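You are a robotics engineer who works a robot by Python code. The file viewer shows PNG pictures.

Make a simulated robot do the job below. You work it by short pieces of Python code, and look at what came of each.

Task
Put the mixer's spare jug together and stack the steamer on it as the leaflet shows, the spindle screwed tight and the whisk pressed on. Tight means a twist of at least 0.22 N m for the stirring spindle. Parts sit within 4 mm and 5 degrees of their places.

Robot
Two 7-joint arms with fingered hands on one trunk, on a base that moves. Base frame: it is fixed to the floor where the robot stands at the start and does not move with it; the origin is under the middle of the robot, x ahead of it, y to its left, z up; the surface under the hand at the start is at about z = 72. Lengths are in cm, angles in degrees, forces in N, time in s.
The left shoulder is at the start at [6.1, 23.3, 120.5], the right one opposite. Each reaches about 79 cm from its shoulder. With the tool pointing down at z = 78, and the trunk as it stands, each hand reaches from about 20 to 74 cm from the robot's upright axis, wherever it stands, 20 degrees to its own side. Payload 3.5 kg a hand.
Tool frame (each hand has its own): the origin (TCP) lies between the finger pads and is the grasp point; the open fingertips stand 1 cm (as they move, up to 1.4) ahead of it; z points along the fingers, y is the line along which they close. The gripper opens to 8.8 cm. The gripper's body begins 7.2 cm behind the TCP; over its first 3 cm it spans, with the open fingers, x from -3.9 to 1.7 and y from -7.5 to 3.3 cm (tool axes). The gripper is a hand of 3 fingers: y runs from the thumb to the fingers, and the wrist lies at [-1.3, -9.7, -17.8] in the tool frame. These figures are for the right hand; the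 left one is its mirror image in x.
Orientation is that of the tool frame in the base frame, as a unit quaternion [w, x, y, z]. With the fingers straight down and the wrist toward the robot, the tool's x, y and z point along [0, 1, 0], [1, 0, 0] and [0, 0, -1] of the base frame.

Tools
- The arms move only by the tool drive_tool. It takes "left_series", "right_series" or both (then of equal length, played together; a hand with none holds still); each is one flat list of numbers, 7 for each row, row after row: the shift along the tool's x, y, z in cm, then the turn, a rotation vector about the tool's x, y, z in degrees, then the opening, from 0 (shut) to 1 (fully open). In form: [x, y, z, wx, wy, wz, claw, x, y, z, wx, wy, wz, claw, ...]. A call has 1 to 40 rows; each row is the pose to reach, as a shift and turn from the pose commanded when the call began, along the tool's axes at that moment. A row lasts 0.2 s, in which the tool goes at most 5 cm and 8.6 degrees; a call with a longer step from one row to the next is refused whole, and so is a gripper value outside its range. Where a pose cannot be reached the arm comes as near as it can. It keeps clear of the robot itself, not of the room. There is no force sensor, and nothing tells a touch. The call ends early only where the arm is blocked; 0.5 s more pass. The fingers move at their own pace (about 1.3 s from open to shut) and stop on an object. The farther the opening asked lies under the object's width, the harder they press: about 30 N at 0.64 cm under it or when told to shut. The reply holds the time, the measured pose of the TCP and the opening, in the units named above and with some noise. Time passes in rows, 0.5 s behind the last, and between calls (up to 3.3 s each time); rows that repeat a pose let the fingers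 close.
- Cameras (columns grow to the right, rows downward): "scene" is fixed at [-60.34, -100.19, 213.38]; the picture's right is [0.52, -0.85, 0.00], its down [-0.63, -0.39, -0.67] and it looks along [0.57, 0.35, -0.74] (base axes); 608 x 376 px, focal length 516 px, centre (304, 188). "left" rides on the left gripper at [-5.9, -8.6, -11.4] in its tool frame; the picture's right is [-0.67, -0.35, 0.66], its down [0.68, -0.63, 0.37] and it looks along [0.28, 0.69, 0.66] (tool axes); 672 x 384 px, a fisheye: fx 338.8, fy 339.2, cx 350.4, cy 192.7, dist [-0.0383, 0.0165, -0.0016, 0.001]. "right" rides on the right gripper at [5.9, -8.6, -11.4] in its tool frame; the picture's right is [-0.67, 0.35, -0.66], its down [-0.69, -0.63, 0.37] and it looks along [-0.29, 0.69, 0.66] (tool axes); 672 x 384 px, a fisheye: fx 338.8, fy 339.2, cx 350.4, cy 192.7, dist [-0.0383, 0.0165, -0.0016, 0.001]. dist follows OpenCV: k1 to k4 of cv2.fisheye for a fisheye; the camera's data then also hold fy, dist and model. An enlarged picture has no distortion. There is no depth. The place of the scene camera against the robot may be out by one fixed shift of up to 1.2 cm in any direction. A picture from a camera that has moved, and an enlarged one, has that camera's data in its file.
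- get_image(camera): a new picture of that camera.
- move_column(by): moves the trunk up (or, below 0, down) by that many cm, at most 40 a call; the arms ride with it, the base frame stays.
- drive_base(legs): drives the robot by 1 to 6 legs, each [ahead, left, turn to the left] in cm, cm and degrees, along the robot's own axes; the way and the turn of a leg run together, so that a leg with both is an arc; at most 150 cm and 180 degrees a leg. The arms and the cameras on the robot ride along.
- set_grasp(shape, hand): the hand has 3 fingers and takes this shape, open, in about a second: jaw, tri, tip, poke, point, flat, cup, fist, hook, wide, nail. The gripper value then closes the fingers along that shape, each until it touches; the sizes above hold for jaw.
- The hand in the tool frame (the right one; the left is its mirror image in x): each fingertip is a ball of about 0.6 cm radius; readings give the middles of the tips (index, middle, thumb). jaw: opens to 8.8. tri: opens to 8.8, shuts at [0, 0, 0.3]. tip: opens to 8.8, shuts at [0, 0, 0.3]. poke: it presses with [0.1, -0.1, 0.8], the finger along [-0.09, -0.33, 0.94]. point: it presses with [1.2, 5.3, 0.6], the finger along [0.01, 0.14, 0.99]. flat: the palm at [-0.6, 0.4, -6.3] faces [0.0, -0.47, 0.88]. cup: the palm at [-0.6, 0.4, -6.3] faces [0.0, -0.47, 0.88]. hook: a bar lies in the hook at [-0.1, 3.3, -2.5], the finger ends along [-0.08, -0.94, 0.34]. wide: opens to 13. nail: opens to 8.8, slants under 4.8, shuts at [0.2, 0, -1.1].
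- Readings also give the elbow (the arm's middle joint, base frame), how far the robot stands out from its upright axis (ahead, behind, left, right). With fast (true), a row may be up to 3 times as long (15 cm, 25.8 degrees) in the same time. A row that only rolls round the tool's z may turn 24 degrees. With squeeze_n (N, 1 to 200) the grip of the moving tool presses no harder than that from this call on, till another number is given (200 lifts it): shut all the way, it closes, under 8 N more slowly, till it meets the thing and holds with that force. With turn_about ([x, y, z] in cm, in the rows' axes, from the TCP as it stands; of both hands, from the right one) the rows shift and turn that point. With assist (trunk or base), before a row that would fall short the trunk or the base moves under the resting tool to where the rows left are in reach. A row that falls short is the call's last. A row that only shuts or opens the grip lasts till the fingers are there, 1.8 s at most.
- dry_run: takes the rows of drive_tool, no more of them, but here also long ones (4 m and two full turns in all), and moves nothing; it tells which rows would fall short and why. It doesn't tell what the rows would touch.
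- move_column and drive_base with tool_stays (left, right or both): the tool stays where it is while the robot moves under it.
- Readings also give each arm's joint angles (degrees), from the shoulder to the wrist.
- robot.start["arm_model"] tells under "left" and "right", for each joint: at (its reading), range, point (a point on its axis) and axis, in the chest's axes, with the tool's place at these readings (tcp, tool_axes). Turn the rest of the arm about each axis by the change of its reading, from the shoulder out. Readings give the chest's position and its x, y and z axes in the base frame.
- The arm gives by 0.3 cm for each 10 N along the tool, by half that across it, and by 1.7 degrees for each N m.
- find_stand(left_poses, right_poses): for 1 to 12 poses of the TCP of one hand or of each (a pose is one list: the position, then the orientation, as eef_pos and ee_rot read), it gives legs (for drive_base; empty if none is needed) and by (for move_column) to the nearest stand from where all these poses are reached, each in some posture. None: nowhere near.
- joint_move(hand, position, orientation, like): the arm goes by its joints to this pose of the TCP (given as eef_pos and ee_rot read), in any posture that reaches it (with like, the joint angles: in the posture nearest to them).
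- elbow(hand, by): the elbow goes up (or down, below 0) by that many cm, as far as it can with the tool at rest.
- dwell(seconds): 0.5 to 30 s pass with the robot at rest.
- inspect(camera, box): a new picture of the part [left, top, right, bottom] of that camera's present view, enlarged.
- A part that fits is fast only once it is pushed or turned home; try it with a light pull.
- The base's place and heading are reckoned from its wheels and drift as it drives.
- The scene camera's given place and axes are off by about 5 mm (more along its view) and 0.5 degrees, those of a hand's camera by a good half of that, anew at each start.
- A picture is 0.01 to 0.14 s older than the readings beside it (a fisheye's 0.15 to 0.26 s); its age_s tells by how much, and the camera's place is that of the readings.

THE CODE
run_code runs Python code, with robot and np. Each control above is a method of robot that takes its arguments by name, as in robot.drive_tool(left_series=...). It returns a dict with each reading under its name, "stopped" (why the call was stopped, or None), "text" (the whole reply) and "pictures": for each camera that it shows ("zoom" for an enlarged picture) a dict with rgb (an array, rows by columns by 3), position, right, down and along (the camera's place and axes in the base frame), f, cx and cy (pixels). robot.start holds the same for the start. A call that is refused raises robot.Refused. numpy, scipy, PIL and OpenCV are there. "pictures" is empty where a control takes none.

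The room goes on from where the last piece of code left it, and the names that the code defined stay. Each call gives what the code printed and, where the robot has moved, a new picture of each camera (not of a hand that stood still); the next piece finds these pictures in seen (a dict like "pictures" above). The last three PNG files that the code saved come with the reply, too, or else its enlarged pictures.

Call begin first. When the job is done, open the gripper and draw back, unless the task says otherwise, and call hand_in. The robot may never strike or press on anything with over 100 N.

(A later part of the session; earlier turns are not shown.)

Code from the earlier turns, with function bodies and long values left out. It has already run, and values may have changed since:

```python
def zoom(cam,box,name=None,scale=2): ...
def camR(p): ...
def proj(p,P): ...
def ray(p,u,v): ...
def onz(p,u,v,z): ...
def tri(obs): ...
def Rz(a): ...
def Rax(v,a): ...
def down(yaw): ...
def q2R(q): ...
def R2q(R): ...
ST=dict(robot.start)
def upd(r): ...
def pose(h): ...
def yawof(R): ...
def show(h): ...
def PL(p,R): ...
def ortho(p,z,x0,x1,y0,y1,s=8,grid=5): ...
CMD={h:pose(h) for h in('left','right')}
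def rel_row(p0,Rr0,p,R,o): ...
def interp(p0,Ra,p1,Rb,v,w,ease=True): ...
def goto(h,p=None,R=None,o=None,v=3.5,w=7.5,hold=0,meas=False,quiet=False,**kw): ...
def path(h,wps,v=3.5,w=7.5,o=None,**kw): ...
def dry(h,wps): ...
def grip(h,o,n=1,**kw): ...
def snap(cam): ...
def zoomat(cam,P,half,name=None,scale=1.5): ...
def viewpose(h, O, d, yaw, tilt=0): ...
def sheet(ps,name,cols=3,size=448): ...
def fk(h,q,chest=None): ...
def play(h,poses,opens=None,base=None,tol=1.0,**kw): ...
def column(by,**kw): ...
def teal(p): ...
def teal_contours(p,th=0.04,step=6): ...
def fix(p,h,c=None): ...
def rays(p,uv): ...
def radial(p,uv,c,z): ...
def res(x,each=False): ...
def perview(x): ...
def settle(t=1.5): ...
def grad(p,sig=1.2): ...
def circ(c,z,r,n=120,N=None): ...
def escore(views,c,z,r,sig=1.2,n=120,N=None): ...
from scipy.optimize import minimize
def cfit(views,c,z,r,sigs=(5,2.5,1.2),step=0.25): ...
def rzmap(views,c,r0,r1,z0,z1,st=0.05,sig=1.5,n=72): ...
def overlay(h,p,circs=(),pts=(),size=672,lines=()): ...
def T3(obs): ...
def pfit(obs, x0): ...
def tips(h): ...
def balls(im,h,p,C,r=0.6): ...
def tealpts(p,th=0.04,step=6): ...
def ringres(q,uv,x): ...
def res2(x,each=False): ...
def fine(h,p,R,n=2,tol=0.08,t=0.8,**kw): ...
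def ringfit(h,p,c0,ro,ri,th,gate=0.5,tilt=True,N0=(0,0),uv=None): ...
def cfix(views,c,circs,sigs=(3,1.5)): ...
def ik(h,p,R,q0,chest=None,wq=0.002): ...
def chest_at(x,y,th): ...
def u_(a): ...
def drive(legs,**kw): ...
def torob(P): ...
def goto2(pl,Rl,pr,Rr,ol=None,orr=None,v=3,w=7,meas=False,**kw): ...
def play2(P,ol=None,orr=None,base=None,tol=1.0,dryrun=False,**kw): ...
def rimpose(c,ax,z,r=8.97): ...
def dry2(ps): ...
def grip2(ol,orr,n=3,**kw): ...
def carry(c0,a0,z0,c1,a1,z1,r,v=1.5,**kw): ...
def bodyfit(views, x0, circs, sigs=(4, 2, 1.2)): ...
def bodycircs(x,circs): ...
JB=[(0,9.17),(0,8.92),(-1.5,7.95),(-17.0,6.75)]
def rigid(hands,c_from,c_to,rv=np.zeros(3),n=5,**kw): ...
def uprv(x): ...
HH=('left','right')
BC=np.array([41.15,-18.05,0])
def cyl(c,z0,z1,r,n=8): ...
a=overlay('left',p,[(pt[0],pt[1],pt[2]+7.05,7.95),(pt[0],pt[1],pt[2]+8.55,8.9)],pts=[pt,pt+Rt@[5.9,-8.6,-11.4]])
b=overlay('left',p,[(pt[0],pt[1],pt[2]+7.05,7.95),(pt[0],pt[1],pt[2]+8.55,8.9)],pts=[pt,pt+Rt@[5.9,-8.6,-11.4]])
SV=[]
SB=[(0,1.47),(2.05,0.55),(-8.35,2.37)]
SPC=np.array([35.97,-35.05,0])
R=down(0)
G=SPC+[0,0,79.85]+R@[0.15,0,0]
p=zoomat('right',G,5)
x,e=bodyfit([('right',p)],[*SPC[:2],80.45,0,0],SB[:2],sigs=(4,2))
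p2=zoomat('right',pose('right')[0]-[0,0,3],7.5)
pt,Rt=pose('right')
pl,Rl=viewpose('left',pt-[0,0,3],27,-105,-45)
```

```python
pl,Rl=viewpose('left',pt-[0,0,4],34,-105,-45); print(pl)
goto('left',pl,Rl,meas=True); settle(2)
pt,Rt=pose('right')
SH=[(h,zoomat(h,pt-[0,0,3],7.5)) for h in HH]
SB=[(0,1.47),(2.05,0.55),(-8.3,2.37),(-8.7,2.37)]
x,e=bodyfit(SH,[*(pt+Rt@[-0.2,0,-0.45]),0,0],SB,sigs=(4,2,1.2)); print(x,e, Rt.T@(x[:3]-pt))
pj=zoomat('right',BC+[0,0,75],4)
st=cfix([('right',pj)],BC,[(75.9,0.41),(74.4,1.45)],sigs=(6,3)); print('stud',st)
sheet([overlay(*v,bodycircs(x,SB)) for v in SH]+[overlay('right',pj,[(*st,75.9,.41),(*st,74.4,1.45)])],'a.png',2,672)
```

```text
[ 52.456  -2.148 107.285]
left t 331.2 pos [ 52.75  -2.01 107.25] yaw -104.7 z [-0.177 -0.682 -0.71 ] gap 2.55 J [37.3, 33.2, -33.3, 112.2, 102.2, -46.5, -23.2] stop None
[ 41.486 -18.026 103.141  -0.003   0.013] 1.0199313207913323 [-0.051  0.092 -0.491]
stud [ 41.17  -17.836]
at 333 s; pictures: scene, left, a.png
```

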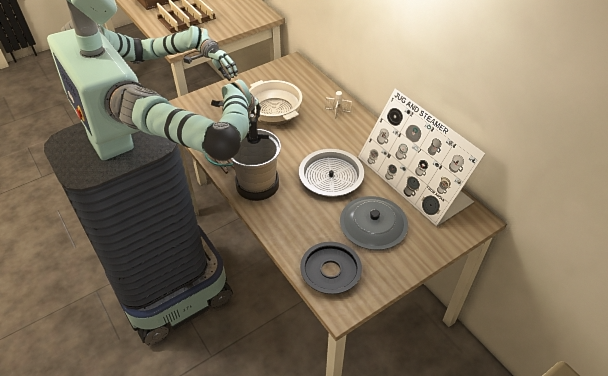

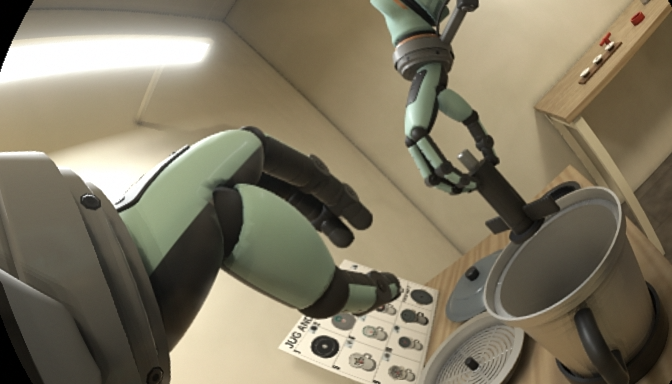

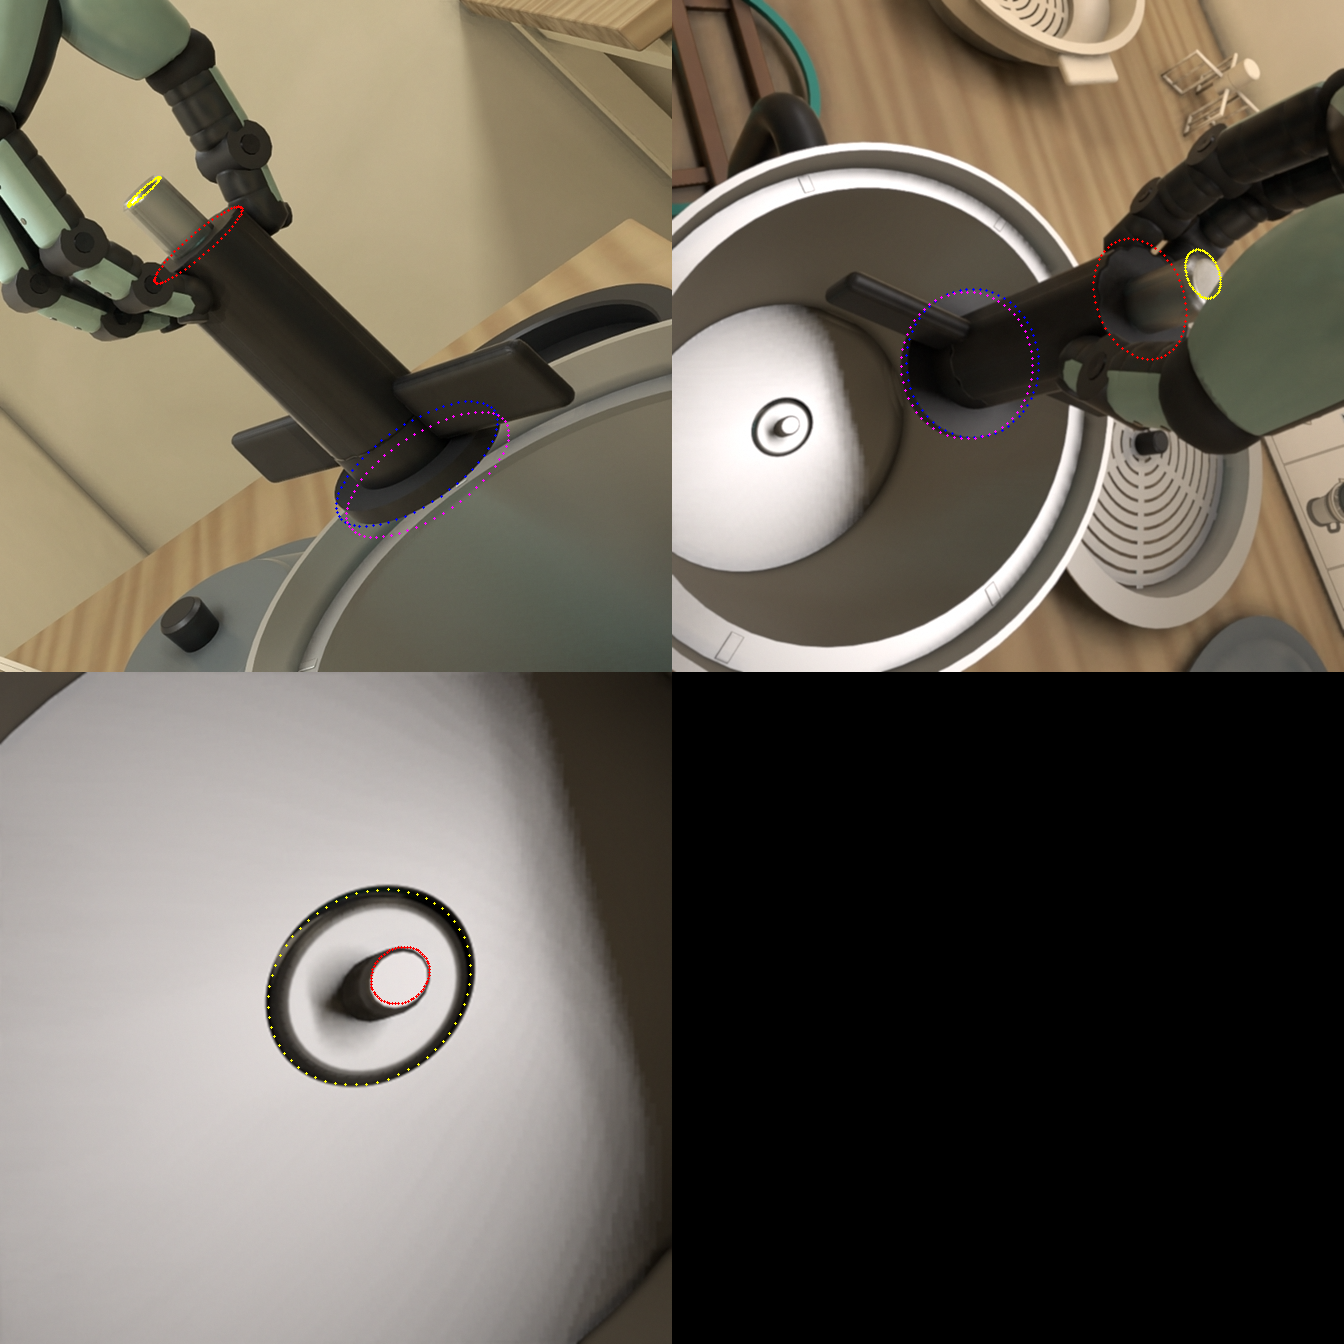

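```python
SPT=Rt.T@(x[:3]-pt); SPN=Rt.T@np.array([x[3],x[4],1]); print(SPT,SPN)
goto('left',[55,8,107],-100,meas=True)
for y0 in(60,):
    dry('right',[(BC+[0,0,102.5],y0),(BC+[0,0,84],y0)]+[(BC+[0,0,83],y) for y in range(y0-20,-121,-20)])
q=np.array(ST['right_joint angles'])
for y in range(100,-141,-20):
    q,e=ik('right',BC+[0,0,83],down(y),q if y<100 else np.array([40,60,-50,90,130,-60,-50.])); print(y,np.round(q),round(e,2),np.round(fk('right',q)[2][3]))
```

```text
[-0.051  0.092 -0.491] [ 0.016  0.005 -1.   ]
left t 335.3 pos [ 54.83   8.05 106.97] yaw -100.1 z [-0.    -0.002 -1.   ] gap 2.55 J [64.1, 54.9, -48.7, 120.3, 107.7, -78.2, 20.9] stop None
every row is in reach
right fingertips at the last pose, as now bent (base frame): [[41.0, -19.7, 82.8], [39.7, -18.9, 82.8], [42.3, -16.5, 82.9]]
100 [ 43.  56. -60.  87. 131. -87. -72.] 0.0 [ 17. -31. 111.]
80 [ 38.  60. -57.  93. 124. -72. -62.] 0.0 [ 14. -32. 111.]
60 [ 33.  64. -55. 101. 112. -55. -46.] 0.0 [ 11. -33. 111.]
40 [ 26.  66. -51. 108.  90. -45. -19.] 0.0 [  9. -32. 111.]
20 [ 15.  61. -40. 114.  65. -50.  14.] 0.0 [  6. -30. 107.]
0 [  7.  52. -31. 119.  48. -64.  41.] 0.0 [  4. -27. 103.]
-20 [  3.  40. -27. 122.  36. -81.  62.] 0.0 [  4. -22.  99.]
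-40 [  1.  27. -24. 122.  26. -97.  78.] 0.0 [  5. -17.  95.]
-60 [   1.   14.  -20.  119.   17. -111.   91.] 0.0 [  7. -10.  93.]
-80 [   2.    1.  -16.  114.    7. -121.  104.] 0.0 [11. -5. 93.]
-100 [   6.  -10.   -9.  107.   -2. -128.  118.] 0.0 [15. -1. 93.]
-120 [  12.  -20.    1.  100.   -9. -134.  133.] 0.0 [19.  2. 95.]
-140 [  19.  -21.    9.   93.    3. -152.  162.] 0.0 [22.  2. 96.]
at 335 s; pictures: scene, left
```

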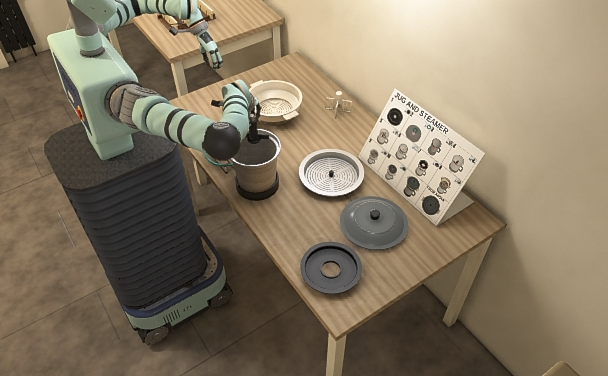

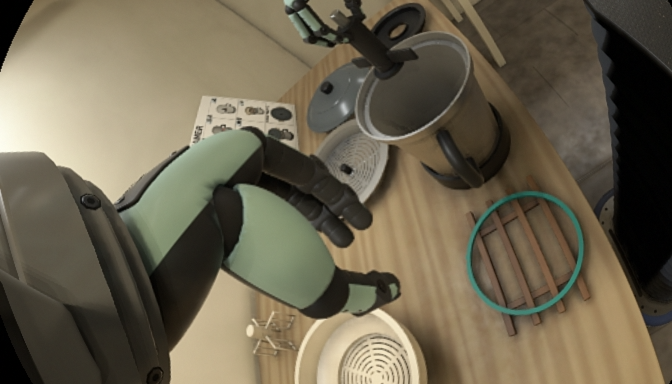

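```python
Y0=60
def sp_pose(c,z,yaw,off=None):
    R=down(yaw); o=np.array([-0.15,0,0]) if off is None else np.array([off[0],off[1],0])
    return np.array([c[0],c[1],z])-R@o,R
goto('right',*sp_pose(BC,102.5,Y0),meas=True,w=6); 
goto('right',*sp_pose(BC,96,Y0),meas=True,v=2); goto('right',*sp_pose(BC,90.2,Y0),meas=True,v=1.5); settle(2); show('right')
pt,Rt=pose('right')
pa=zoomat('right',BC+[0,0,80],7); pb=zoomat('right',pt-[0,0,3],7.5); pc=zoomat('left',BC+[0,0,90],12)
SB=[(0,1.47),(2.05,0.55),(-8.25,2.37),(-8.6,2.37)]
top=pt+Rt@SPT
st=cfix([('right',pa)],BC,[(75.9,0.41),(74.4,1.47)],sigs=(5,2.5)); print('stud',st)
fl=cfix([('right',pa)],top,[(top[2]-8.25,2.37),(top[2]-8.6,2.37)],sigs=(5,2)); print('flange',fl)
tp=cfix([('right',pb)],top,[(top[2],1.47),(top[2]+2.05,.55)],sigs=(4,2)); print('top',tp,top)
print('jug',cfix([('left',pc)],BC,[(91.14+dz,r) for dz,r in JB[:3]]))
sheet([overlay('right',pa,[(*st,75.9,.41),(*st,74.4,1.47),(*fl,top[2]-8.25,2.37),(*fl,top[2]-8.6,2.37)]),pc],'a.png',2,672)
```

```text
right t 338.0 pos [ 41.08 -18.11 102.54] yaw 59.9 z [-0.003 -0.005 -1.   ] gap 2.1 J [60.7, 86.6, -63.6, 119.6, 133.4, -60.0, -33.1] stop None
right t 339.6 pos [ 41.03 -17.85  95.95] yaw 60.1 z [ 0.002  0.006 -1.   ] gap 2.1 J [53.2, 81.5, -65.7, 116.7, 125.0, -53.2, -38.2] stop None
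right t 341.1 pos [ 40.88 -18.    90.17] yaw 60.1 z [-0.003 -0.005 -1.   ] gap 2.1 J [49.5, 76.3, -69.4, 111.6, 119.4, -48.6, -42.6] stop None
right t 343.1 pos [ 40.89 -18.01  90.19] yaw 60.1 z [-0.003 -0.005 -1.   ] gap 1.99 J [49.5, 76.4, -69.4, 111.7, 119.4, -48.5, -42.6] stop None
stud [ 41.217 -17.96 ]
flange [ 41.057 -18.201]
top [ 41.204 -17.804] [ 40.981 -17.953  90.68 ]
jug [ 41.369 -17.895]
at 343 s; pictures: scene, right, a.png
```

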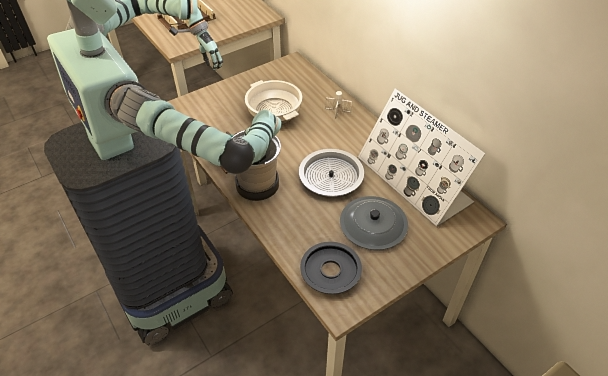

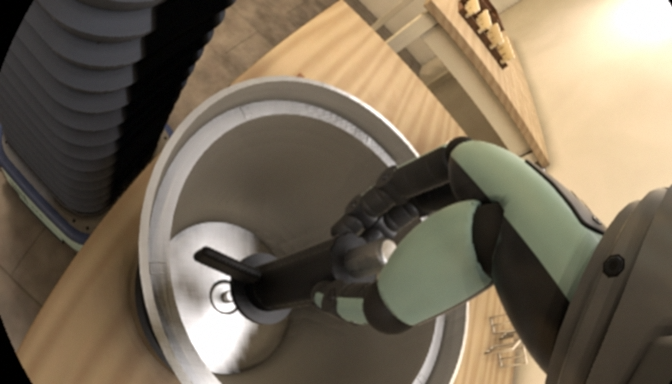

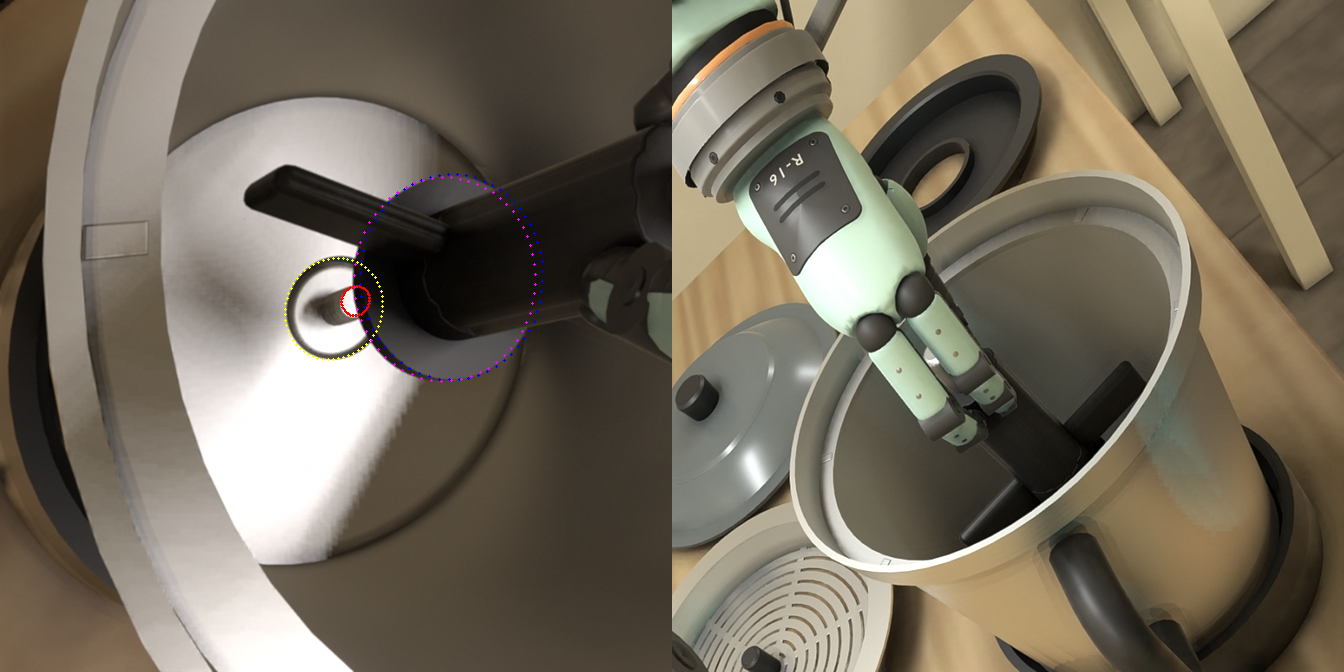

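```python
x,e=bodyfit([('right',pa),('right',pb)],[41.1,-17.9,top[2],0.01,0.03],SB,sigs=(3,1.5)); print(x,e,np.array(bodycircs(x,SB)[-1]))
print('floor circle',cfit([('right',pa)],st,74.4,6.6,sigs=(3,1.5)), cfix([('right',pa)],st,[(74.4,6.55)]))
d=np.r_[st-fl,0]; print(d)
p0=pose('right')[0]+d
goto('right',[p0[0],p0[1],85.2],down(Y0),meas=True,v=1); settle(2); show('right')
pt,Rt=pose('right'); top=pt+Rt@SPT
pa=zoomat('right',BC+[0,0,77],7.5); pb=zoomat('right',pt-[0,0,3],7.5); pc=zoomat('left',BC+[0,0,90],12)
fl=cfix([('right',pa)],top,[(top[2]-8.25,2.37),(top[2]-8.6,2.37)],sigs=(5,2)); print('flange',fl)
fc=cfix([('right',pa)],st,[(74.4,6.55)],sigs=(5,2)); print('floor',fc)
sheet([overlay('right',pa,[(*fc,74.4,6.55),(*st,74.4,1.47),(*fl,top[2]-8.25,2.37),(*fl,top[2]-8.6,2.37)]),pc],'a.png',2,672)
```

```text
[ 41.251 -17.868  90.604   0.024   0.041] 0.9490794494108428 [ 41.049 -18.218  82.013   2.37    0.024   0.041]
floor circle (array([ 41.325, -17.914,  74.348,   6.644]), 0.27461550837652077) [ 41.266 -17.839]
[0.161 0.242 0.   ]
right t 344.8 pos [ 41.04 -17.8   85.25] yaw 60.2 z [ 0.003  0.003 -1.   ] gap 1.97 J [44.8, 70.8, -70.0, 105.7, 116.3, -45.4, -47.6] stop None
right t 346.8 pos [ 41.05 -17.82  85.28] yaw 60.2 z [ 0.002  0.001 -1.   ] gap 1.97 J [44.8, 70.8, -70.0, 105.8, 116.2, -45.4, -47.6] stop None
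flange [ 41.041 -17.769]
floor [ 41.327 -17.874]
at 347 s; pictures: scene, right, a.png
```

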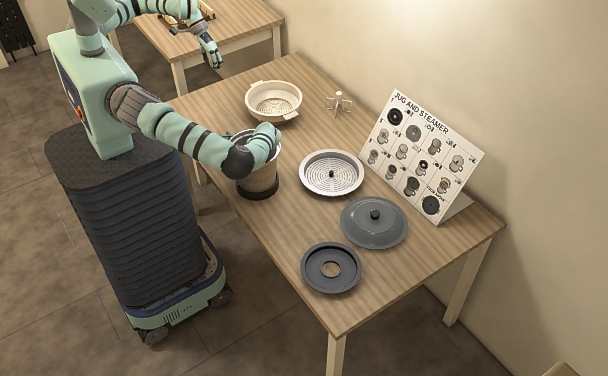

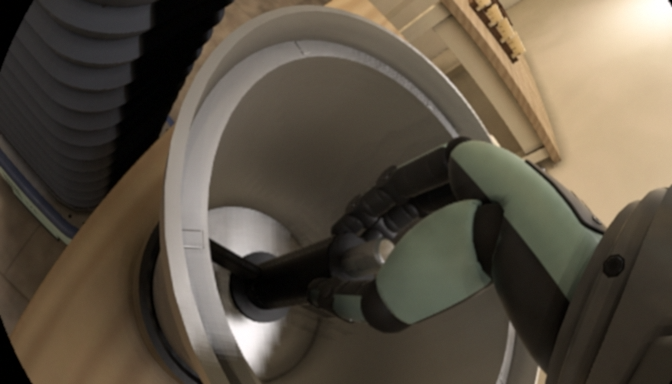

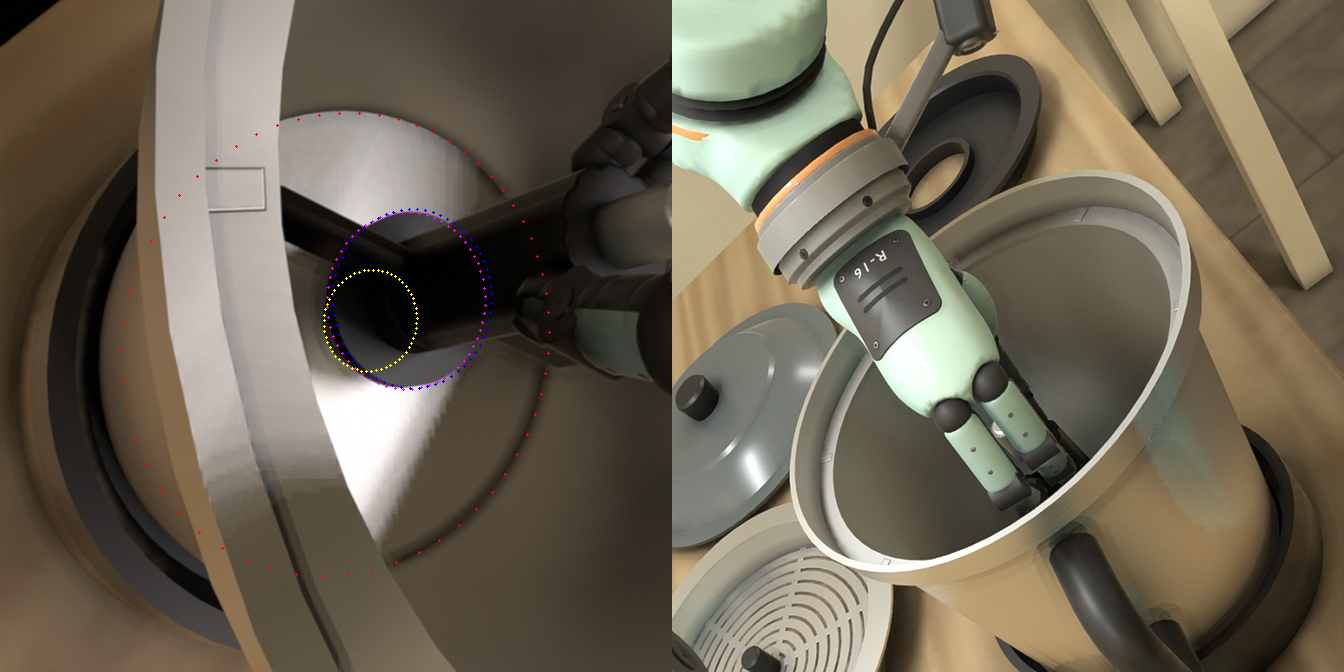

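```python
def spmeas(save=None):
    pt,Rt=pose('right'); top=pt+Rt@SPT
    pb=zoomat('right',pt-[0,0,3],7.5)
    x,e=bodyfit([('right',pb)],[*top,0,0],SB,sigs=(3,1.5))
    print('  top',x[:3],'tilt',x[3:],'bottom',np.array(bodycircs(x,SB)[-1][:3]),'in tool',Rt.T@(x[:3]-pt),round(e,2))
    return overlay('right',pb,bodycircs(x,SB))
c=CMD['right'][0]+[0.2,-0.18,0]; ims=[]
for z in(84.5,84.1,83.7,83.3):
    goto('right',[c[0],c[1],z],down(Y0),v=0.3,quiet=True); settle(1); print('cmd',z); show('right'); print('  ',ST['right_fingertips'])
    ims.append(spmeas())
    if pose('right')[0][2]>z+0.25: break
sheet(ims,'a.png',2,672)
```

```text
cmd 84.5
right t 349.1 pos [ 41.22 -17.88  84.42] yaw 60.1 z [ 0.002  0.001 -1.   ] gap 1.97 J [44.3, 69.7, -70.0, 104.2, 116.2, -45.3, -48.6] stop None
   [[0.56, 1.53, 0.26], [-0.88, 1.57, 0.31], [0.1, -1.79, 0.17]]
  top [ 41.42  -17.76   84.713] tilt [0.009 0.005] bottom [ 41.346 -17.803  76.113] in tool [-0.114  0.205 -0.292] 1.31
cmd 84.1
right t 350.9 pos [ 41.25 -17.84  84.18] yaw 60.2 z [ 0.003  0.003 -1.   ] gap 2.07 J [43.9, 69.3, -70.0, 103.7, 116.1, -45.1, -49.0] stop None
   [[0.42, 1.51, 0.25], [-0.94, 1.64, 0.33], [-0.02, -1.82, 0.12]]
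  top [ 41.514 -17.778  84.499] tilt [ 0.004 -0.001] bottom [ 41.478 -17.773  75.899] in tool [-0.199  0.187 -0.318] 1.29
cmd 83.7
right t 352.6 pos [ 41.31 -18.    84.05] yaw 60.1 z [ 0.004 -0.001 -1.   ] gap 2.1 J [43.8, 69.0, -70.0, 103.3, 116.1, -45.1, -49.3] stop None
   [[0.49, 1.54, 0.33], [-0.94, 1.64, 0.33], [-0.02, -1.82, 0.12]]
  top [ 41.608 -17.886  84.473] tilt [-0.002 -0.004] bottom [ 41.624 -17.849  75.873] in tool [-0.204  0.248 -0.422] 1.32
at 353 s; pictures: scene, right, a.png
```

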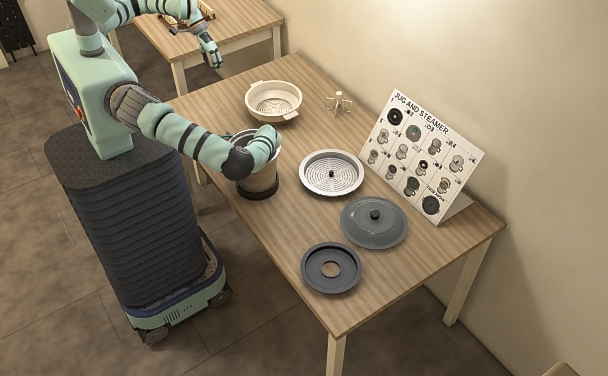

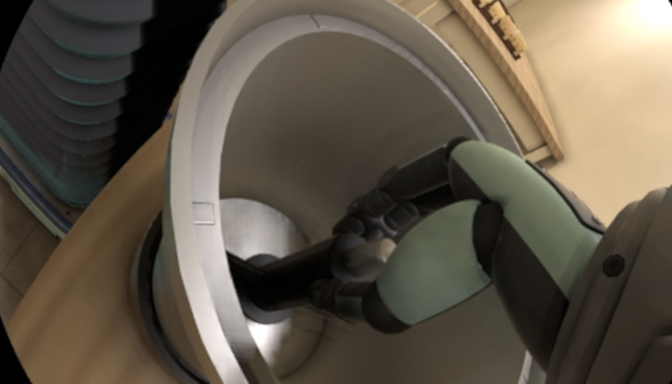

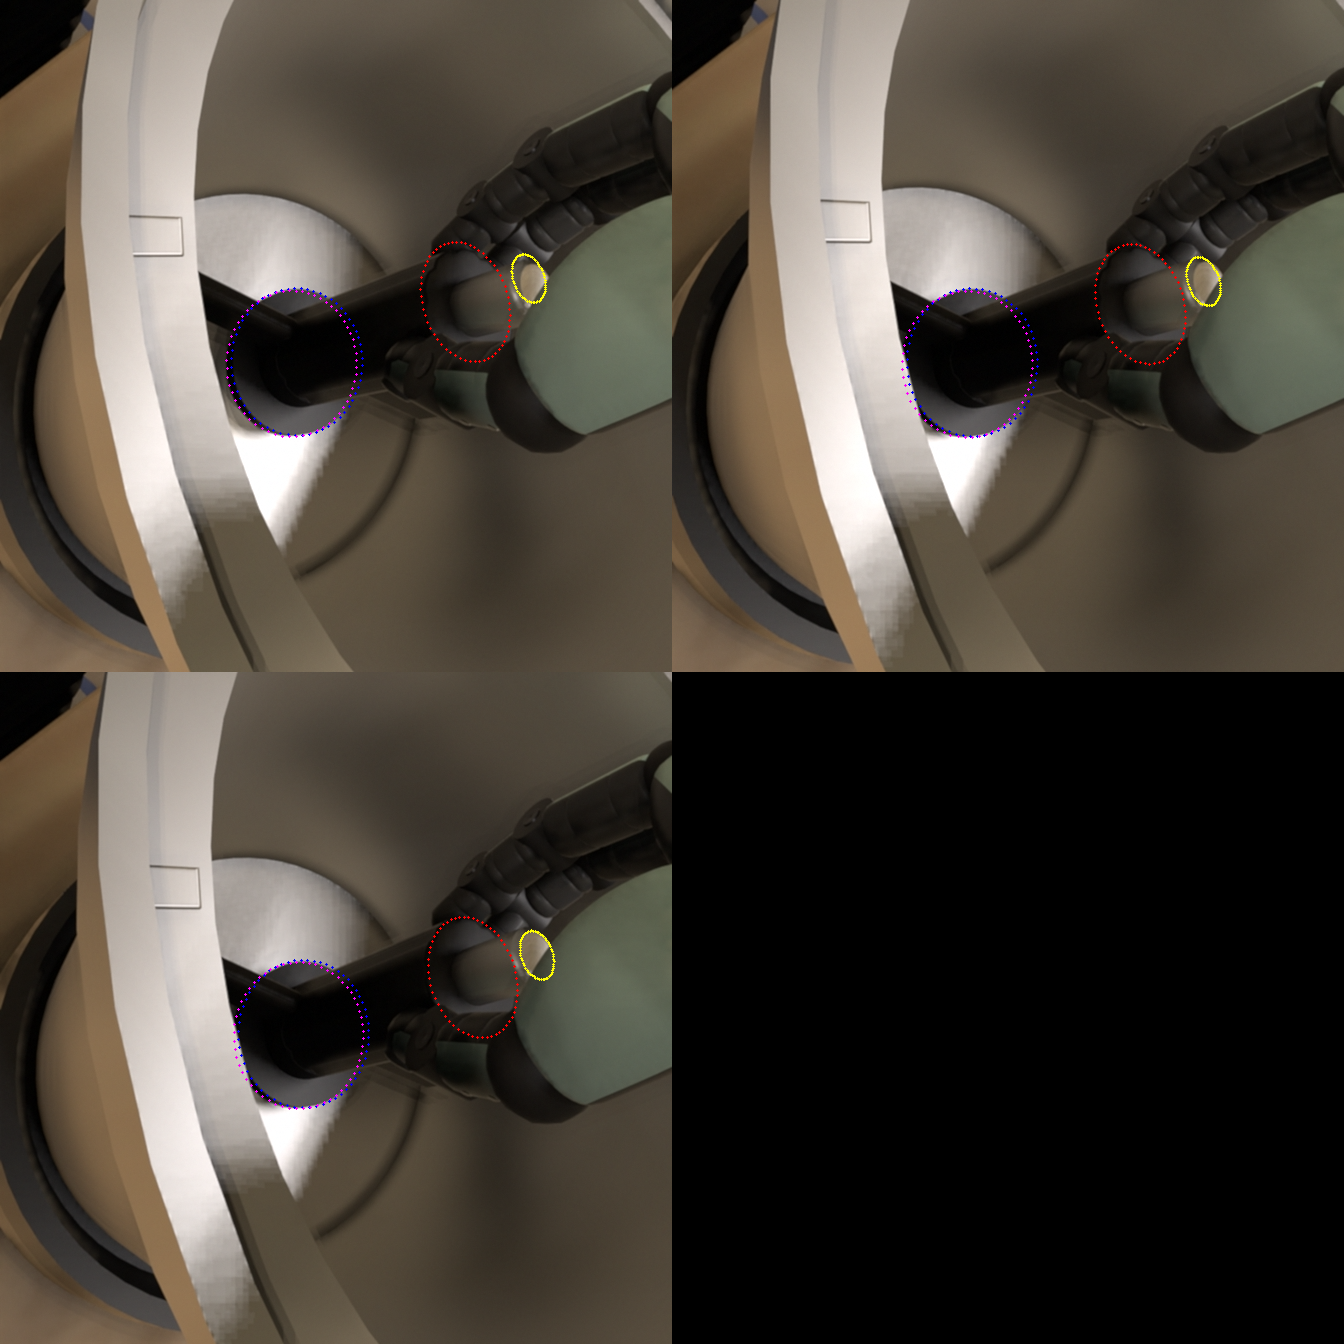

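```python
def both(zf):
    pa=zoomat('right',BC+[0,0,77],7.5)
    fl=cfix([('right',pa)],[41.4,-17.9],[(zf+0.35,2.37),(zf,2.37)],sigs=(5,2))
    fc=cfix([('right',pa)],[41.3,-17.9],[(74.38,6.6)],sigs=(5,2))
    pj=zoomat('right',BC+[0,0,88],13)
    rm=cfix([('right',pj)],[41.2,-17.95],[(91.14+dz,r) for dz,r in JB[:3]],sigs=(5,2))
    print('flange',fl,'floor',fc,'rim',rm)
    return overlay('right',pa,[(*fc,74.38,6.6),(*fl,zf+.35,2.37),(*fl,zf,2.37)]),overlay('right',pj,[(*rm,91.14+dz,r) for dz,r in JB[:3]])
sheet(both(75.9),'a.png',2,672)
```

```text
flange [ 41.624 -17.865] floor [ 41.416 -17.743] rim [ 41.028 -17.84 ]
at 353 s; pictures: a.png
```

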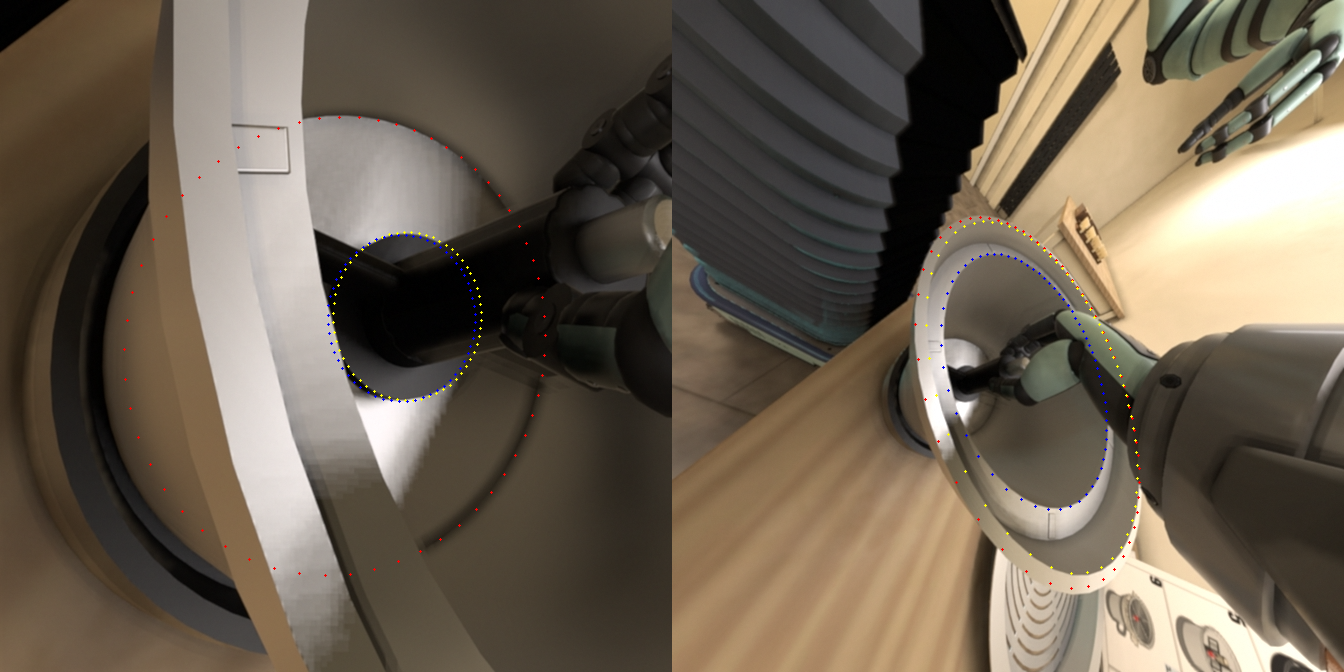

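```python
goto('right',[c[0],c[1],84.5],down(Y0),v=0.4,quiet=True)
c=c+[-0.15,0,0]
goto('right',[c[0],c[1],84.5],down(Y0),v=0.4,quiet=True); settle(1); show('right')
both(76.2)
goto('right',[c[0],c[1],83.85],down(Y0),v=0.25,quiet=True); settle(1); show('right')
a,b=both(75.85); sheet([a,spmeas()],'a.png',2,672)
```

```text
right t 355.0 pos [ 41.14 -17.85  84.39] yaw 60.1 z [ 0.002 -0.001 -1.   ] gap 2.09 J [44.0, 70.0, -69.8, 104.5, 116.2, -45.4, -48.7] stop None
flange [ 41.638 -18.034] floor [ 41.454 -17.866] rim [ 41.101 -17.965]
right t 357.0 pos [ 41.06 -17.94  84.02] yaw 60.1 z [ 0.004  0.001 -1.   ] gap 2.09 J [43.6, 69.3, -69.8, 103.7, 116.0, -45.2, -49.2] stop None
flange [ 41.887 -17.842] floor [ 41.449 -17.754] rim [ 41.055 -17.907]
  top [ 41.446 -17.923  84.514] tilt [-0.012  0.002] bottom [ 41.55  -17.942  75.915] in tool [-0.328  0.209 -0.493] 1.16
at 357 s; pictures: scene, a.png
```

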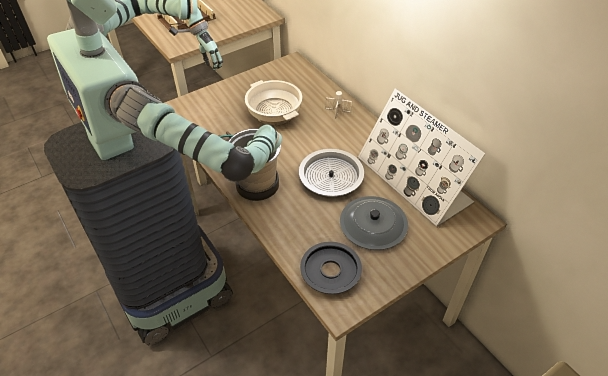

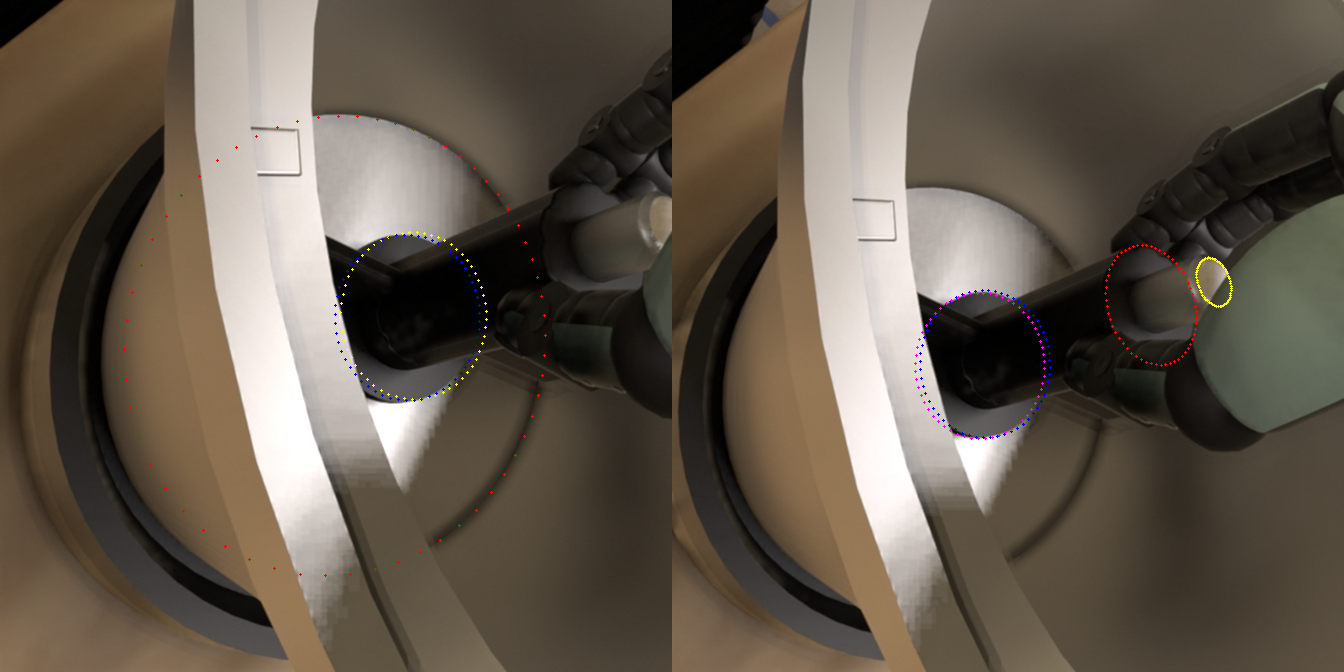

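```python
OFF=np.array([-0.2,0.05,0])
AXS=(CMD['right'][0]+CMD['right'][1]@OFF)[:2].copy(); print(AXS)
def turn(c,z0,y0,z1,y1,w=8,o=None,**kw):
    n=int(np.ceil(abs(y1-y0)/w))+2; ws=np.ones(n); ws[0]=ws[-1]=0.35; ws[1]=ws[-2]=0.7
    ts=np.cumsum(ws)/ws.sum()
    ps=[sp_pose(c,z0+(z1-z0)*t,y0+(y1-y0)*t,OFF) for t in ts]
    return play('right',ps,None if o is None else [o]*n,**kw)
turn(AXS,83.85,60,83.8,-30,w=6); settle(1.5); show('right'); print(ST['right_fingertips'])
a,b=both(75.85); pc=zoomat('left',BC+[0,0,88],14); sheet([a,spmeas(),pc],'a.png',2,672)
```

```text
[ 41.299 -18.005]
right t 362.4 pos [ 41.39 -17.74  83.85] yaw -29.7 z [ 0.004  0.    -1.   ] gap 2.08 J [16.3, 52.8, -45.8, 124.3, 35.4, -88.0, 94.8] stop None
[[0.42, 1.49, 0.33], [-0.94, 1.64, 0.33], [-0.02, -1.82, 0.12]]
flange [ 41.33  -18.924] floor [ 40.914 -17.48 ] rim [ 41.042 -17.76 ]
  top [ 41.481 -18.179  83.97 ] tilt [0.02 0.01] bottom [ 41.309 -18.265  75.372] in tool [-0.336  0.297 -0.119] 1.08
at 362 s; pictures: scene, right, a.png
```

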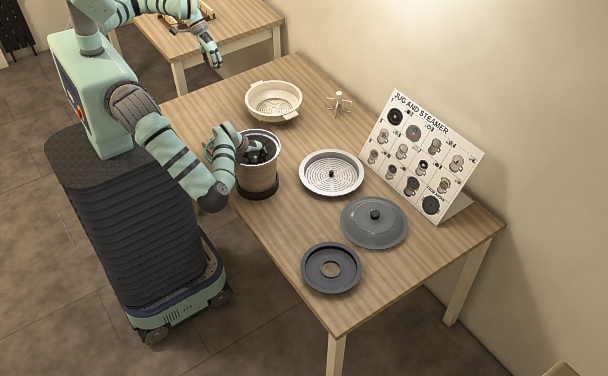

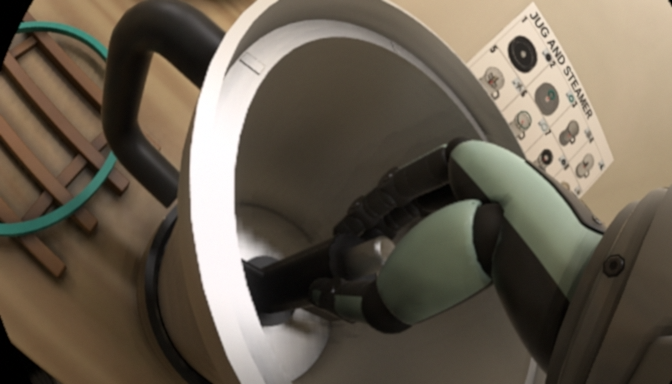

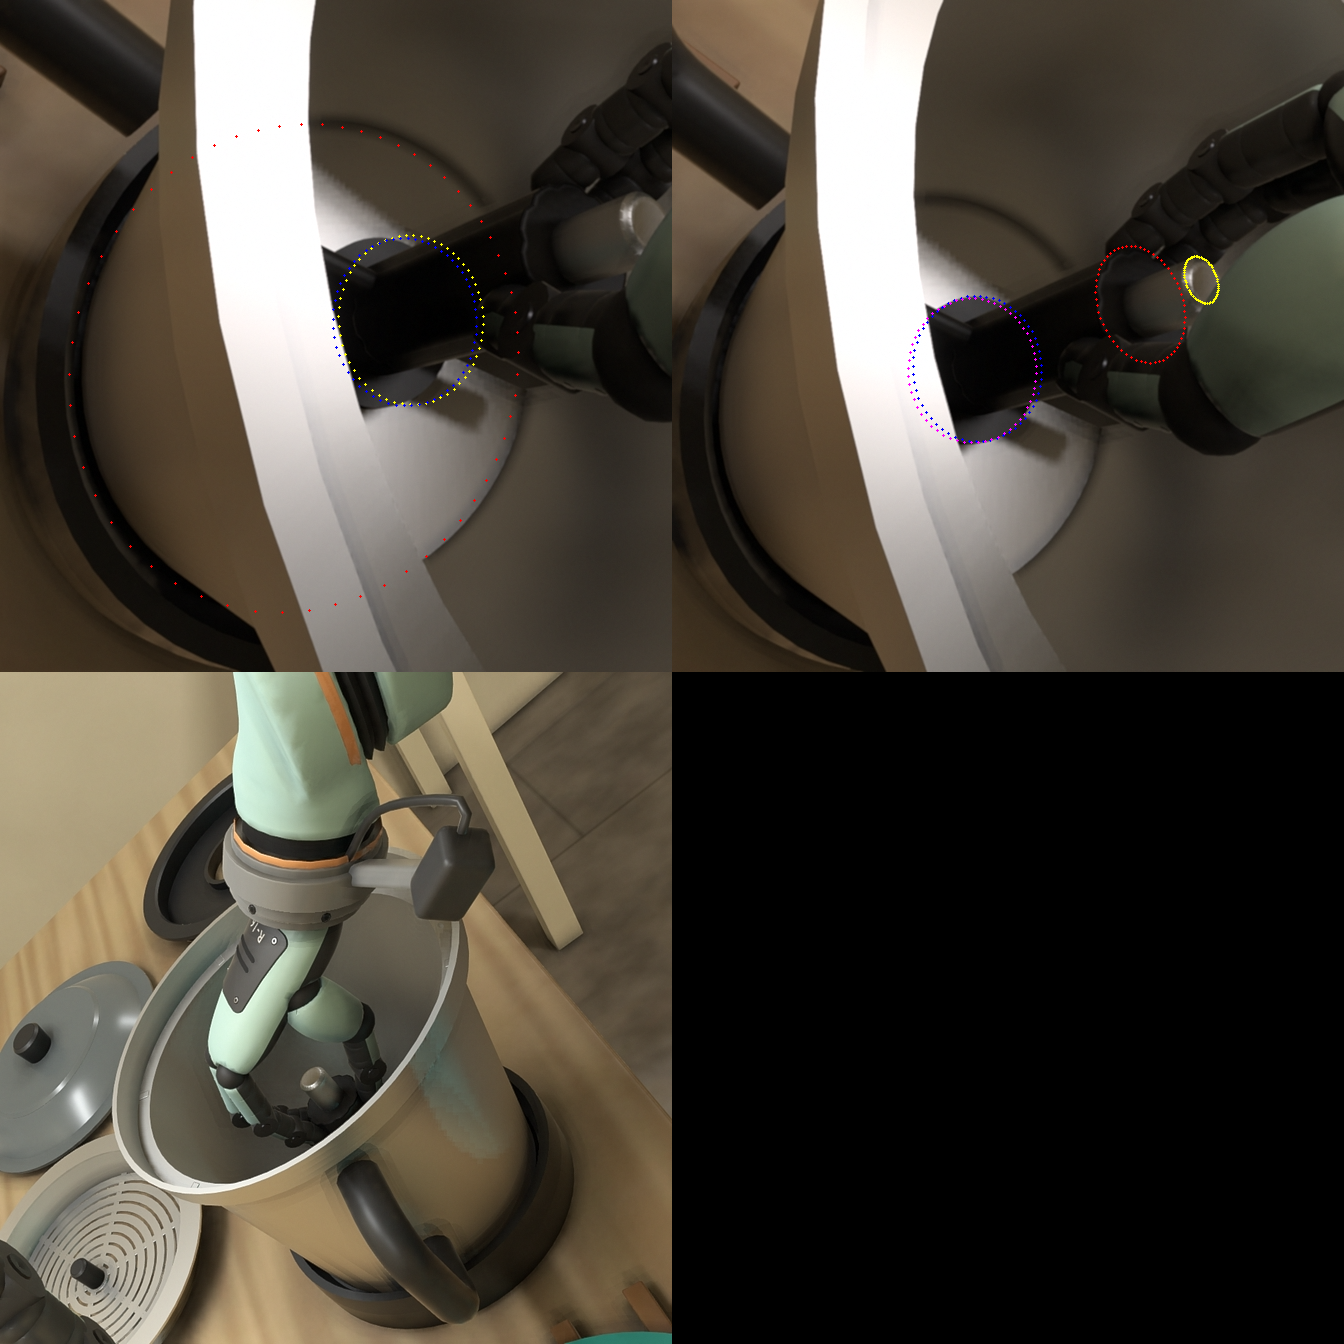

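```python
zc=83.8
for i in range(6):
    zc-=0.25
    goto('right',*sp_pose(AXS,zc,-30,OFF),quiet=True); settle(0.7); pz=pose('right')[0]
    print('cmd %.2f'%zc,pz,ST['right_fingertips'],ST['right_finger_gap'])
    if pz[2]>zc+0.22: break
pc=zoomat('left',BC+[0,0,86],6); sheet([spmeas(),pc],'a.png',2,672)
```

```text
cmd 83.55 [ 41.34 -17.91  83.52] [[0.42, 1.49, 0.33], [-0.94, 1.64, 0.33], [-0.07, -1.78, 0.17]] 2.07
cmd 83.30 [ 41.36 -17.79  83.28] [[0.42, 1.49, 0.33], [-0.94, 1.64, 0.33], [-0.07, -1.78, 0.17]] 2.07
cmd 83.05 [ 41.36 -17.78  83.23] [[0.42, 1.49, 0.33], [-0.94, 1.64, 0.33], [-0.07, -1.78, 0.17]] 2.08
cmd 82.80 [ 41.38 -17.7   83.01] [[0.49, 1.51, 0.28], [-1.07, 1.65, 0.24], [-0.07, -1.78, 0.17]] 2.06
cmd 82.55 [ 41.38 -17.7   82.96] [[0.49, 1.51, 0.28], [-1.07, 1.65, 0.24], [0.0, -1.76, 0.19]] 2.06
  top [ 41.401 -18.412  83.348] tilt [0.01  0.031] bottom [ 41.314 -18.676  74.752] in tool [-0.608  0.374 -0.385] 0.92
at 369 s; pictures: scene, right, a.png
```

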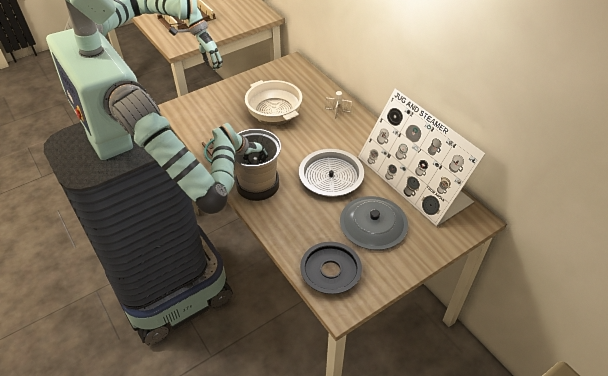

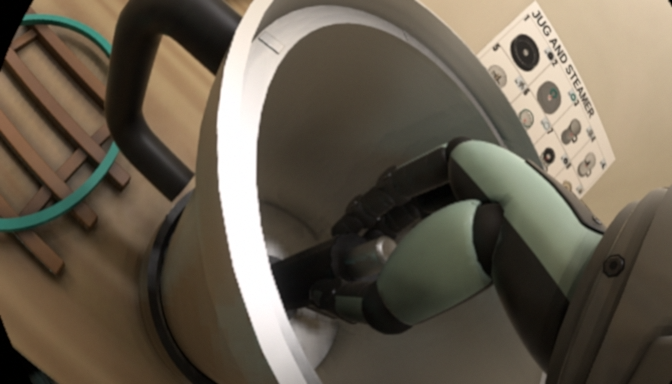

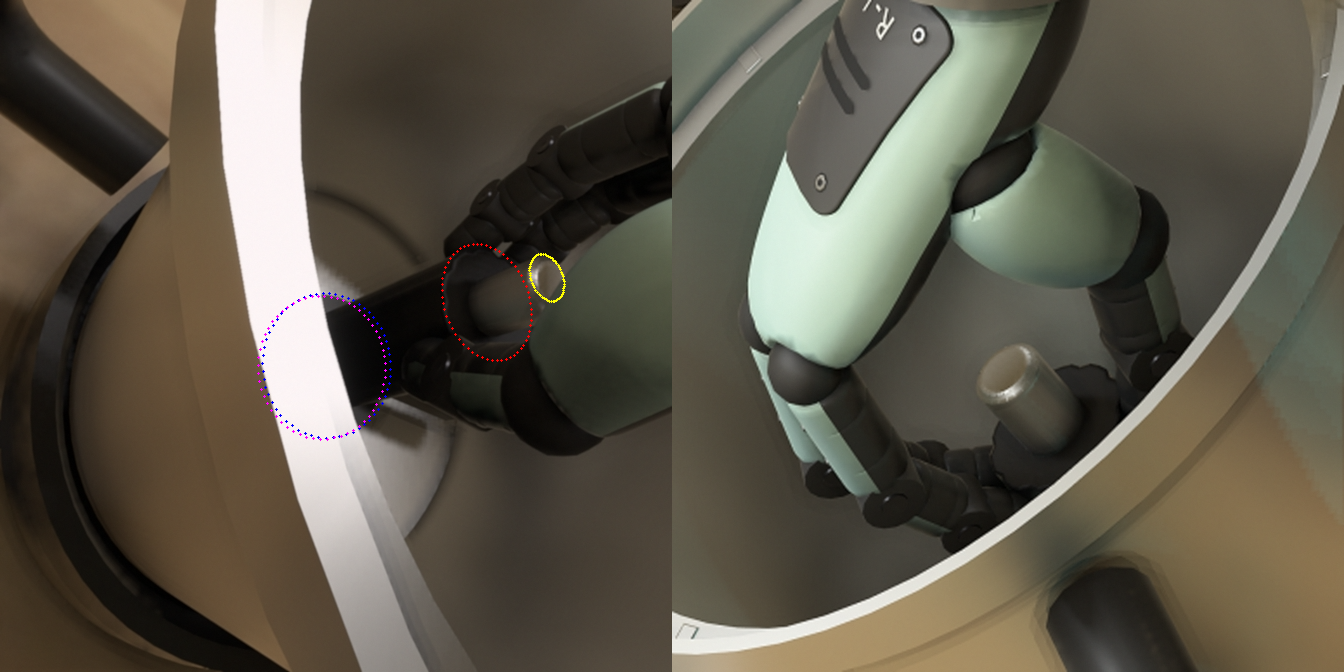

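```python
goto('right',*sp_pose(AXS,82.85,-30,OFF),quiet=True)
turn(AXS,82.85,-30,82.8,-90,w=6); settle(1); show('right')
grip('right',0.5,2)
turn(AXS,82.8,-90,83.0,-30); settle(1.5); show('right')
def pinmeas(z0=85.4,draw=True):
    pj=zoomat('left',BC+[0,0,89],12); pp=zoomat('left',BC+[0,0,85],4)
    rm=cfix([('left',pj)],BC,[(91.14+dz,r) for dz,r in JB[:3]],sigs=(4,2,1.2))
    pr=zoomat('right',BC+[0,0,84],4)
    V_=[('left',pp),('right',pr)]
    best=None
    for z in np.arange(z0-2.05-0.4,z0-2.05+0.5,0.3):
        x=np.r_[rm,z]
        for sg in(4,2):
            o=minimize(lambda x:-(escore(V_,x[:2],x[2],1.47,sg)+escore(V_,x[:2],x[2]+2.05,0.55,sg)),x,method='Nelder-Mead',options=dict(initial_simplex=np.vstack([x,x+np.eye(3)*0.12]),xatol=0.003,fatol=1e-5)); x=o.x
        if best is None or o.fun<best[1]: best=(x,o.fun)
    x=best[0]; print('rim',rm,'spindle top',x,round(-best[1],3))
    cs=[(*x,1.47),(x[0],x[1],x[2]+2.05,0.55)]
    return rm,x,[overlay('left',pp,cs),overlay('right',pr,cs)]
rm,xs,ims=pinmeas(); sheet(ims,'a.png',2,672)
```

```text
right t 372.9 pos [ 41.56 -18.    82.96] yaw -89.9 z [ 0.  0. -1.] gap 2.02 J [9.4, 10.7, -24.2, 110.6, 29.2, -142.7, 138.2] stop None
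right t 375.1 pos [ 41.51 -17.9   82.76] yaw -89.9 z [ 0.  0. -1.] gap 4.43 J [9.2, 10.9, -24.6, 110.4, 29.1, -142.1, 138.3] stop None
right t 379.1 pos [ 41.32 -17.81  82.95] yaw -30.0 z [-0.002  0.003 -1.   ] gap 4.43 J [16.1, 52.6, -46.6, 122.9, 34.4, -86.4, 94.7] stop None
rim [ 41.354 -18.171] spindle top [ 41.245 -18.346  83.419] 0.478
at 379 s; pictures: scene, right, a.png
```

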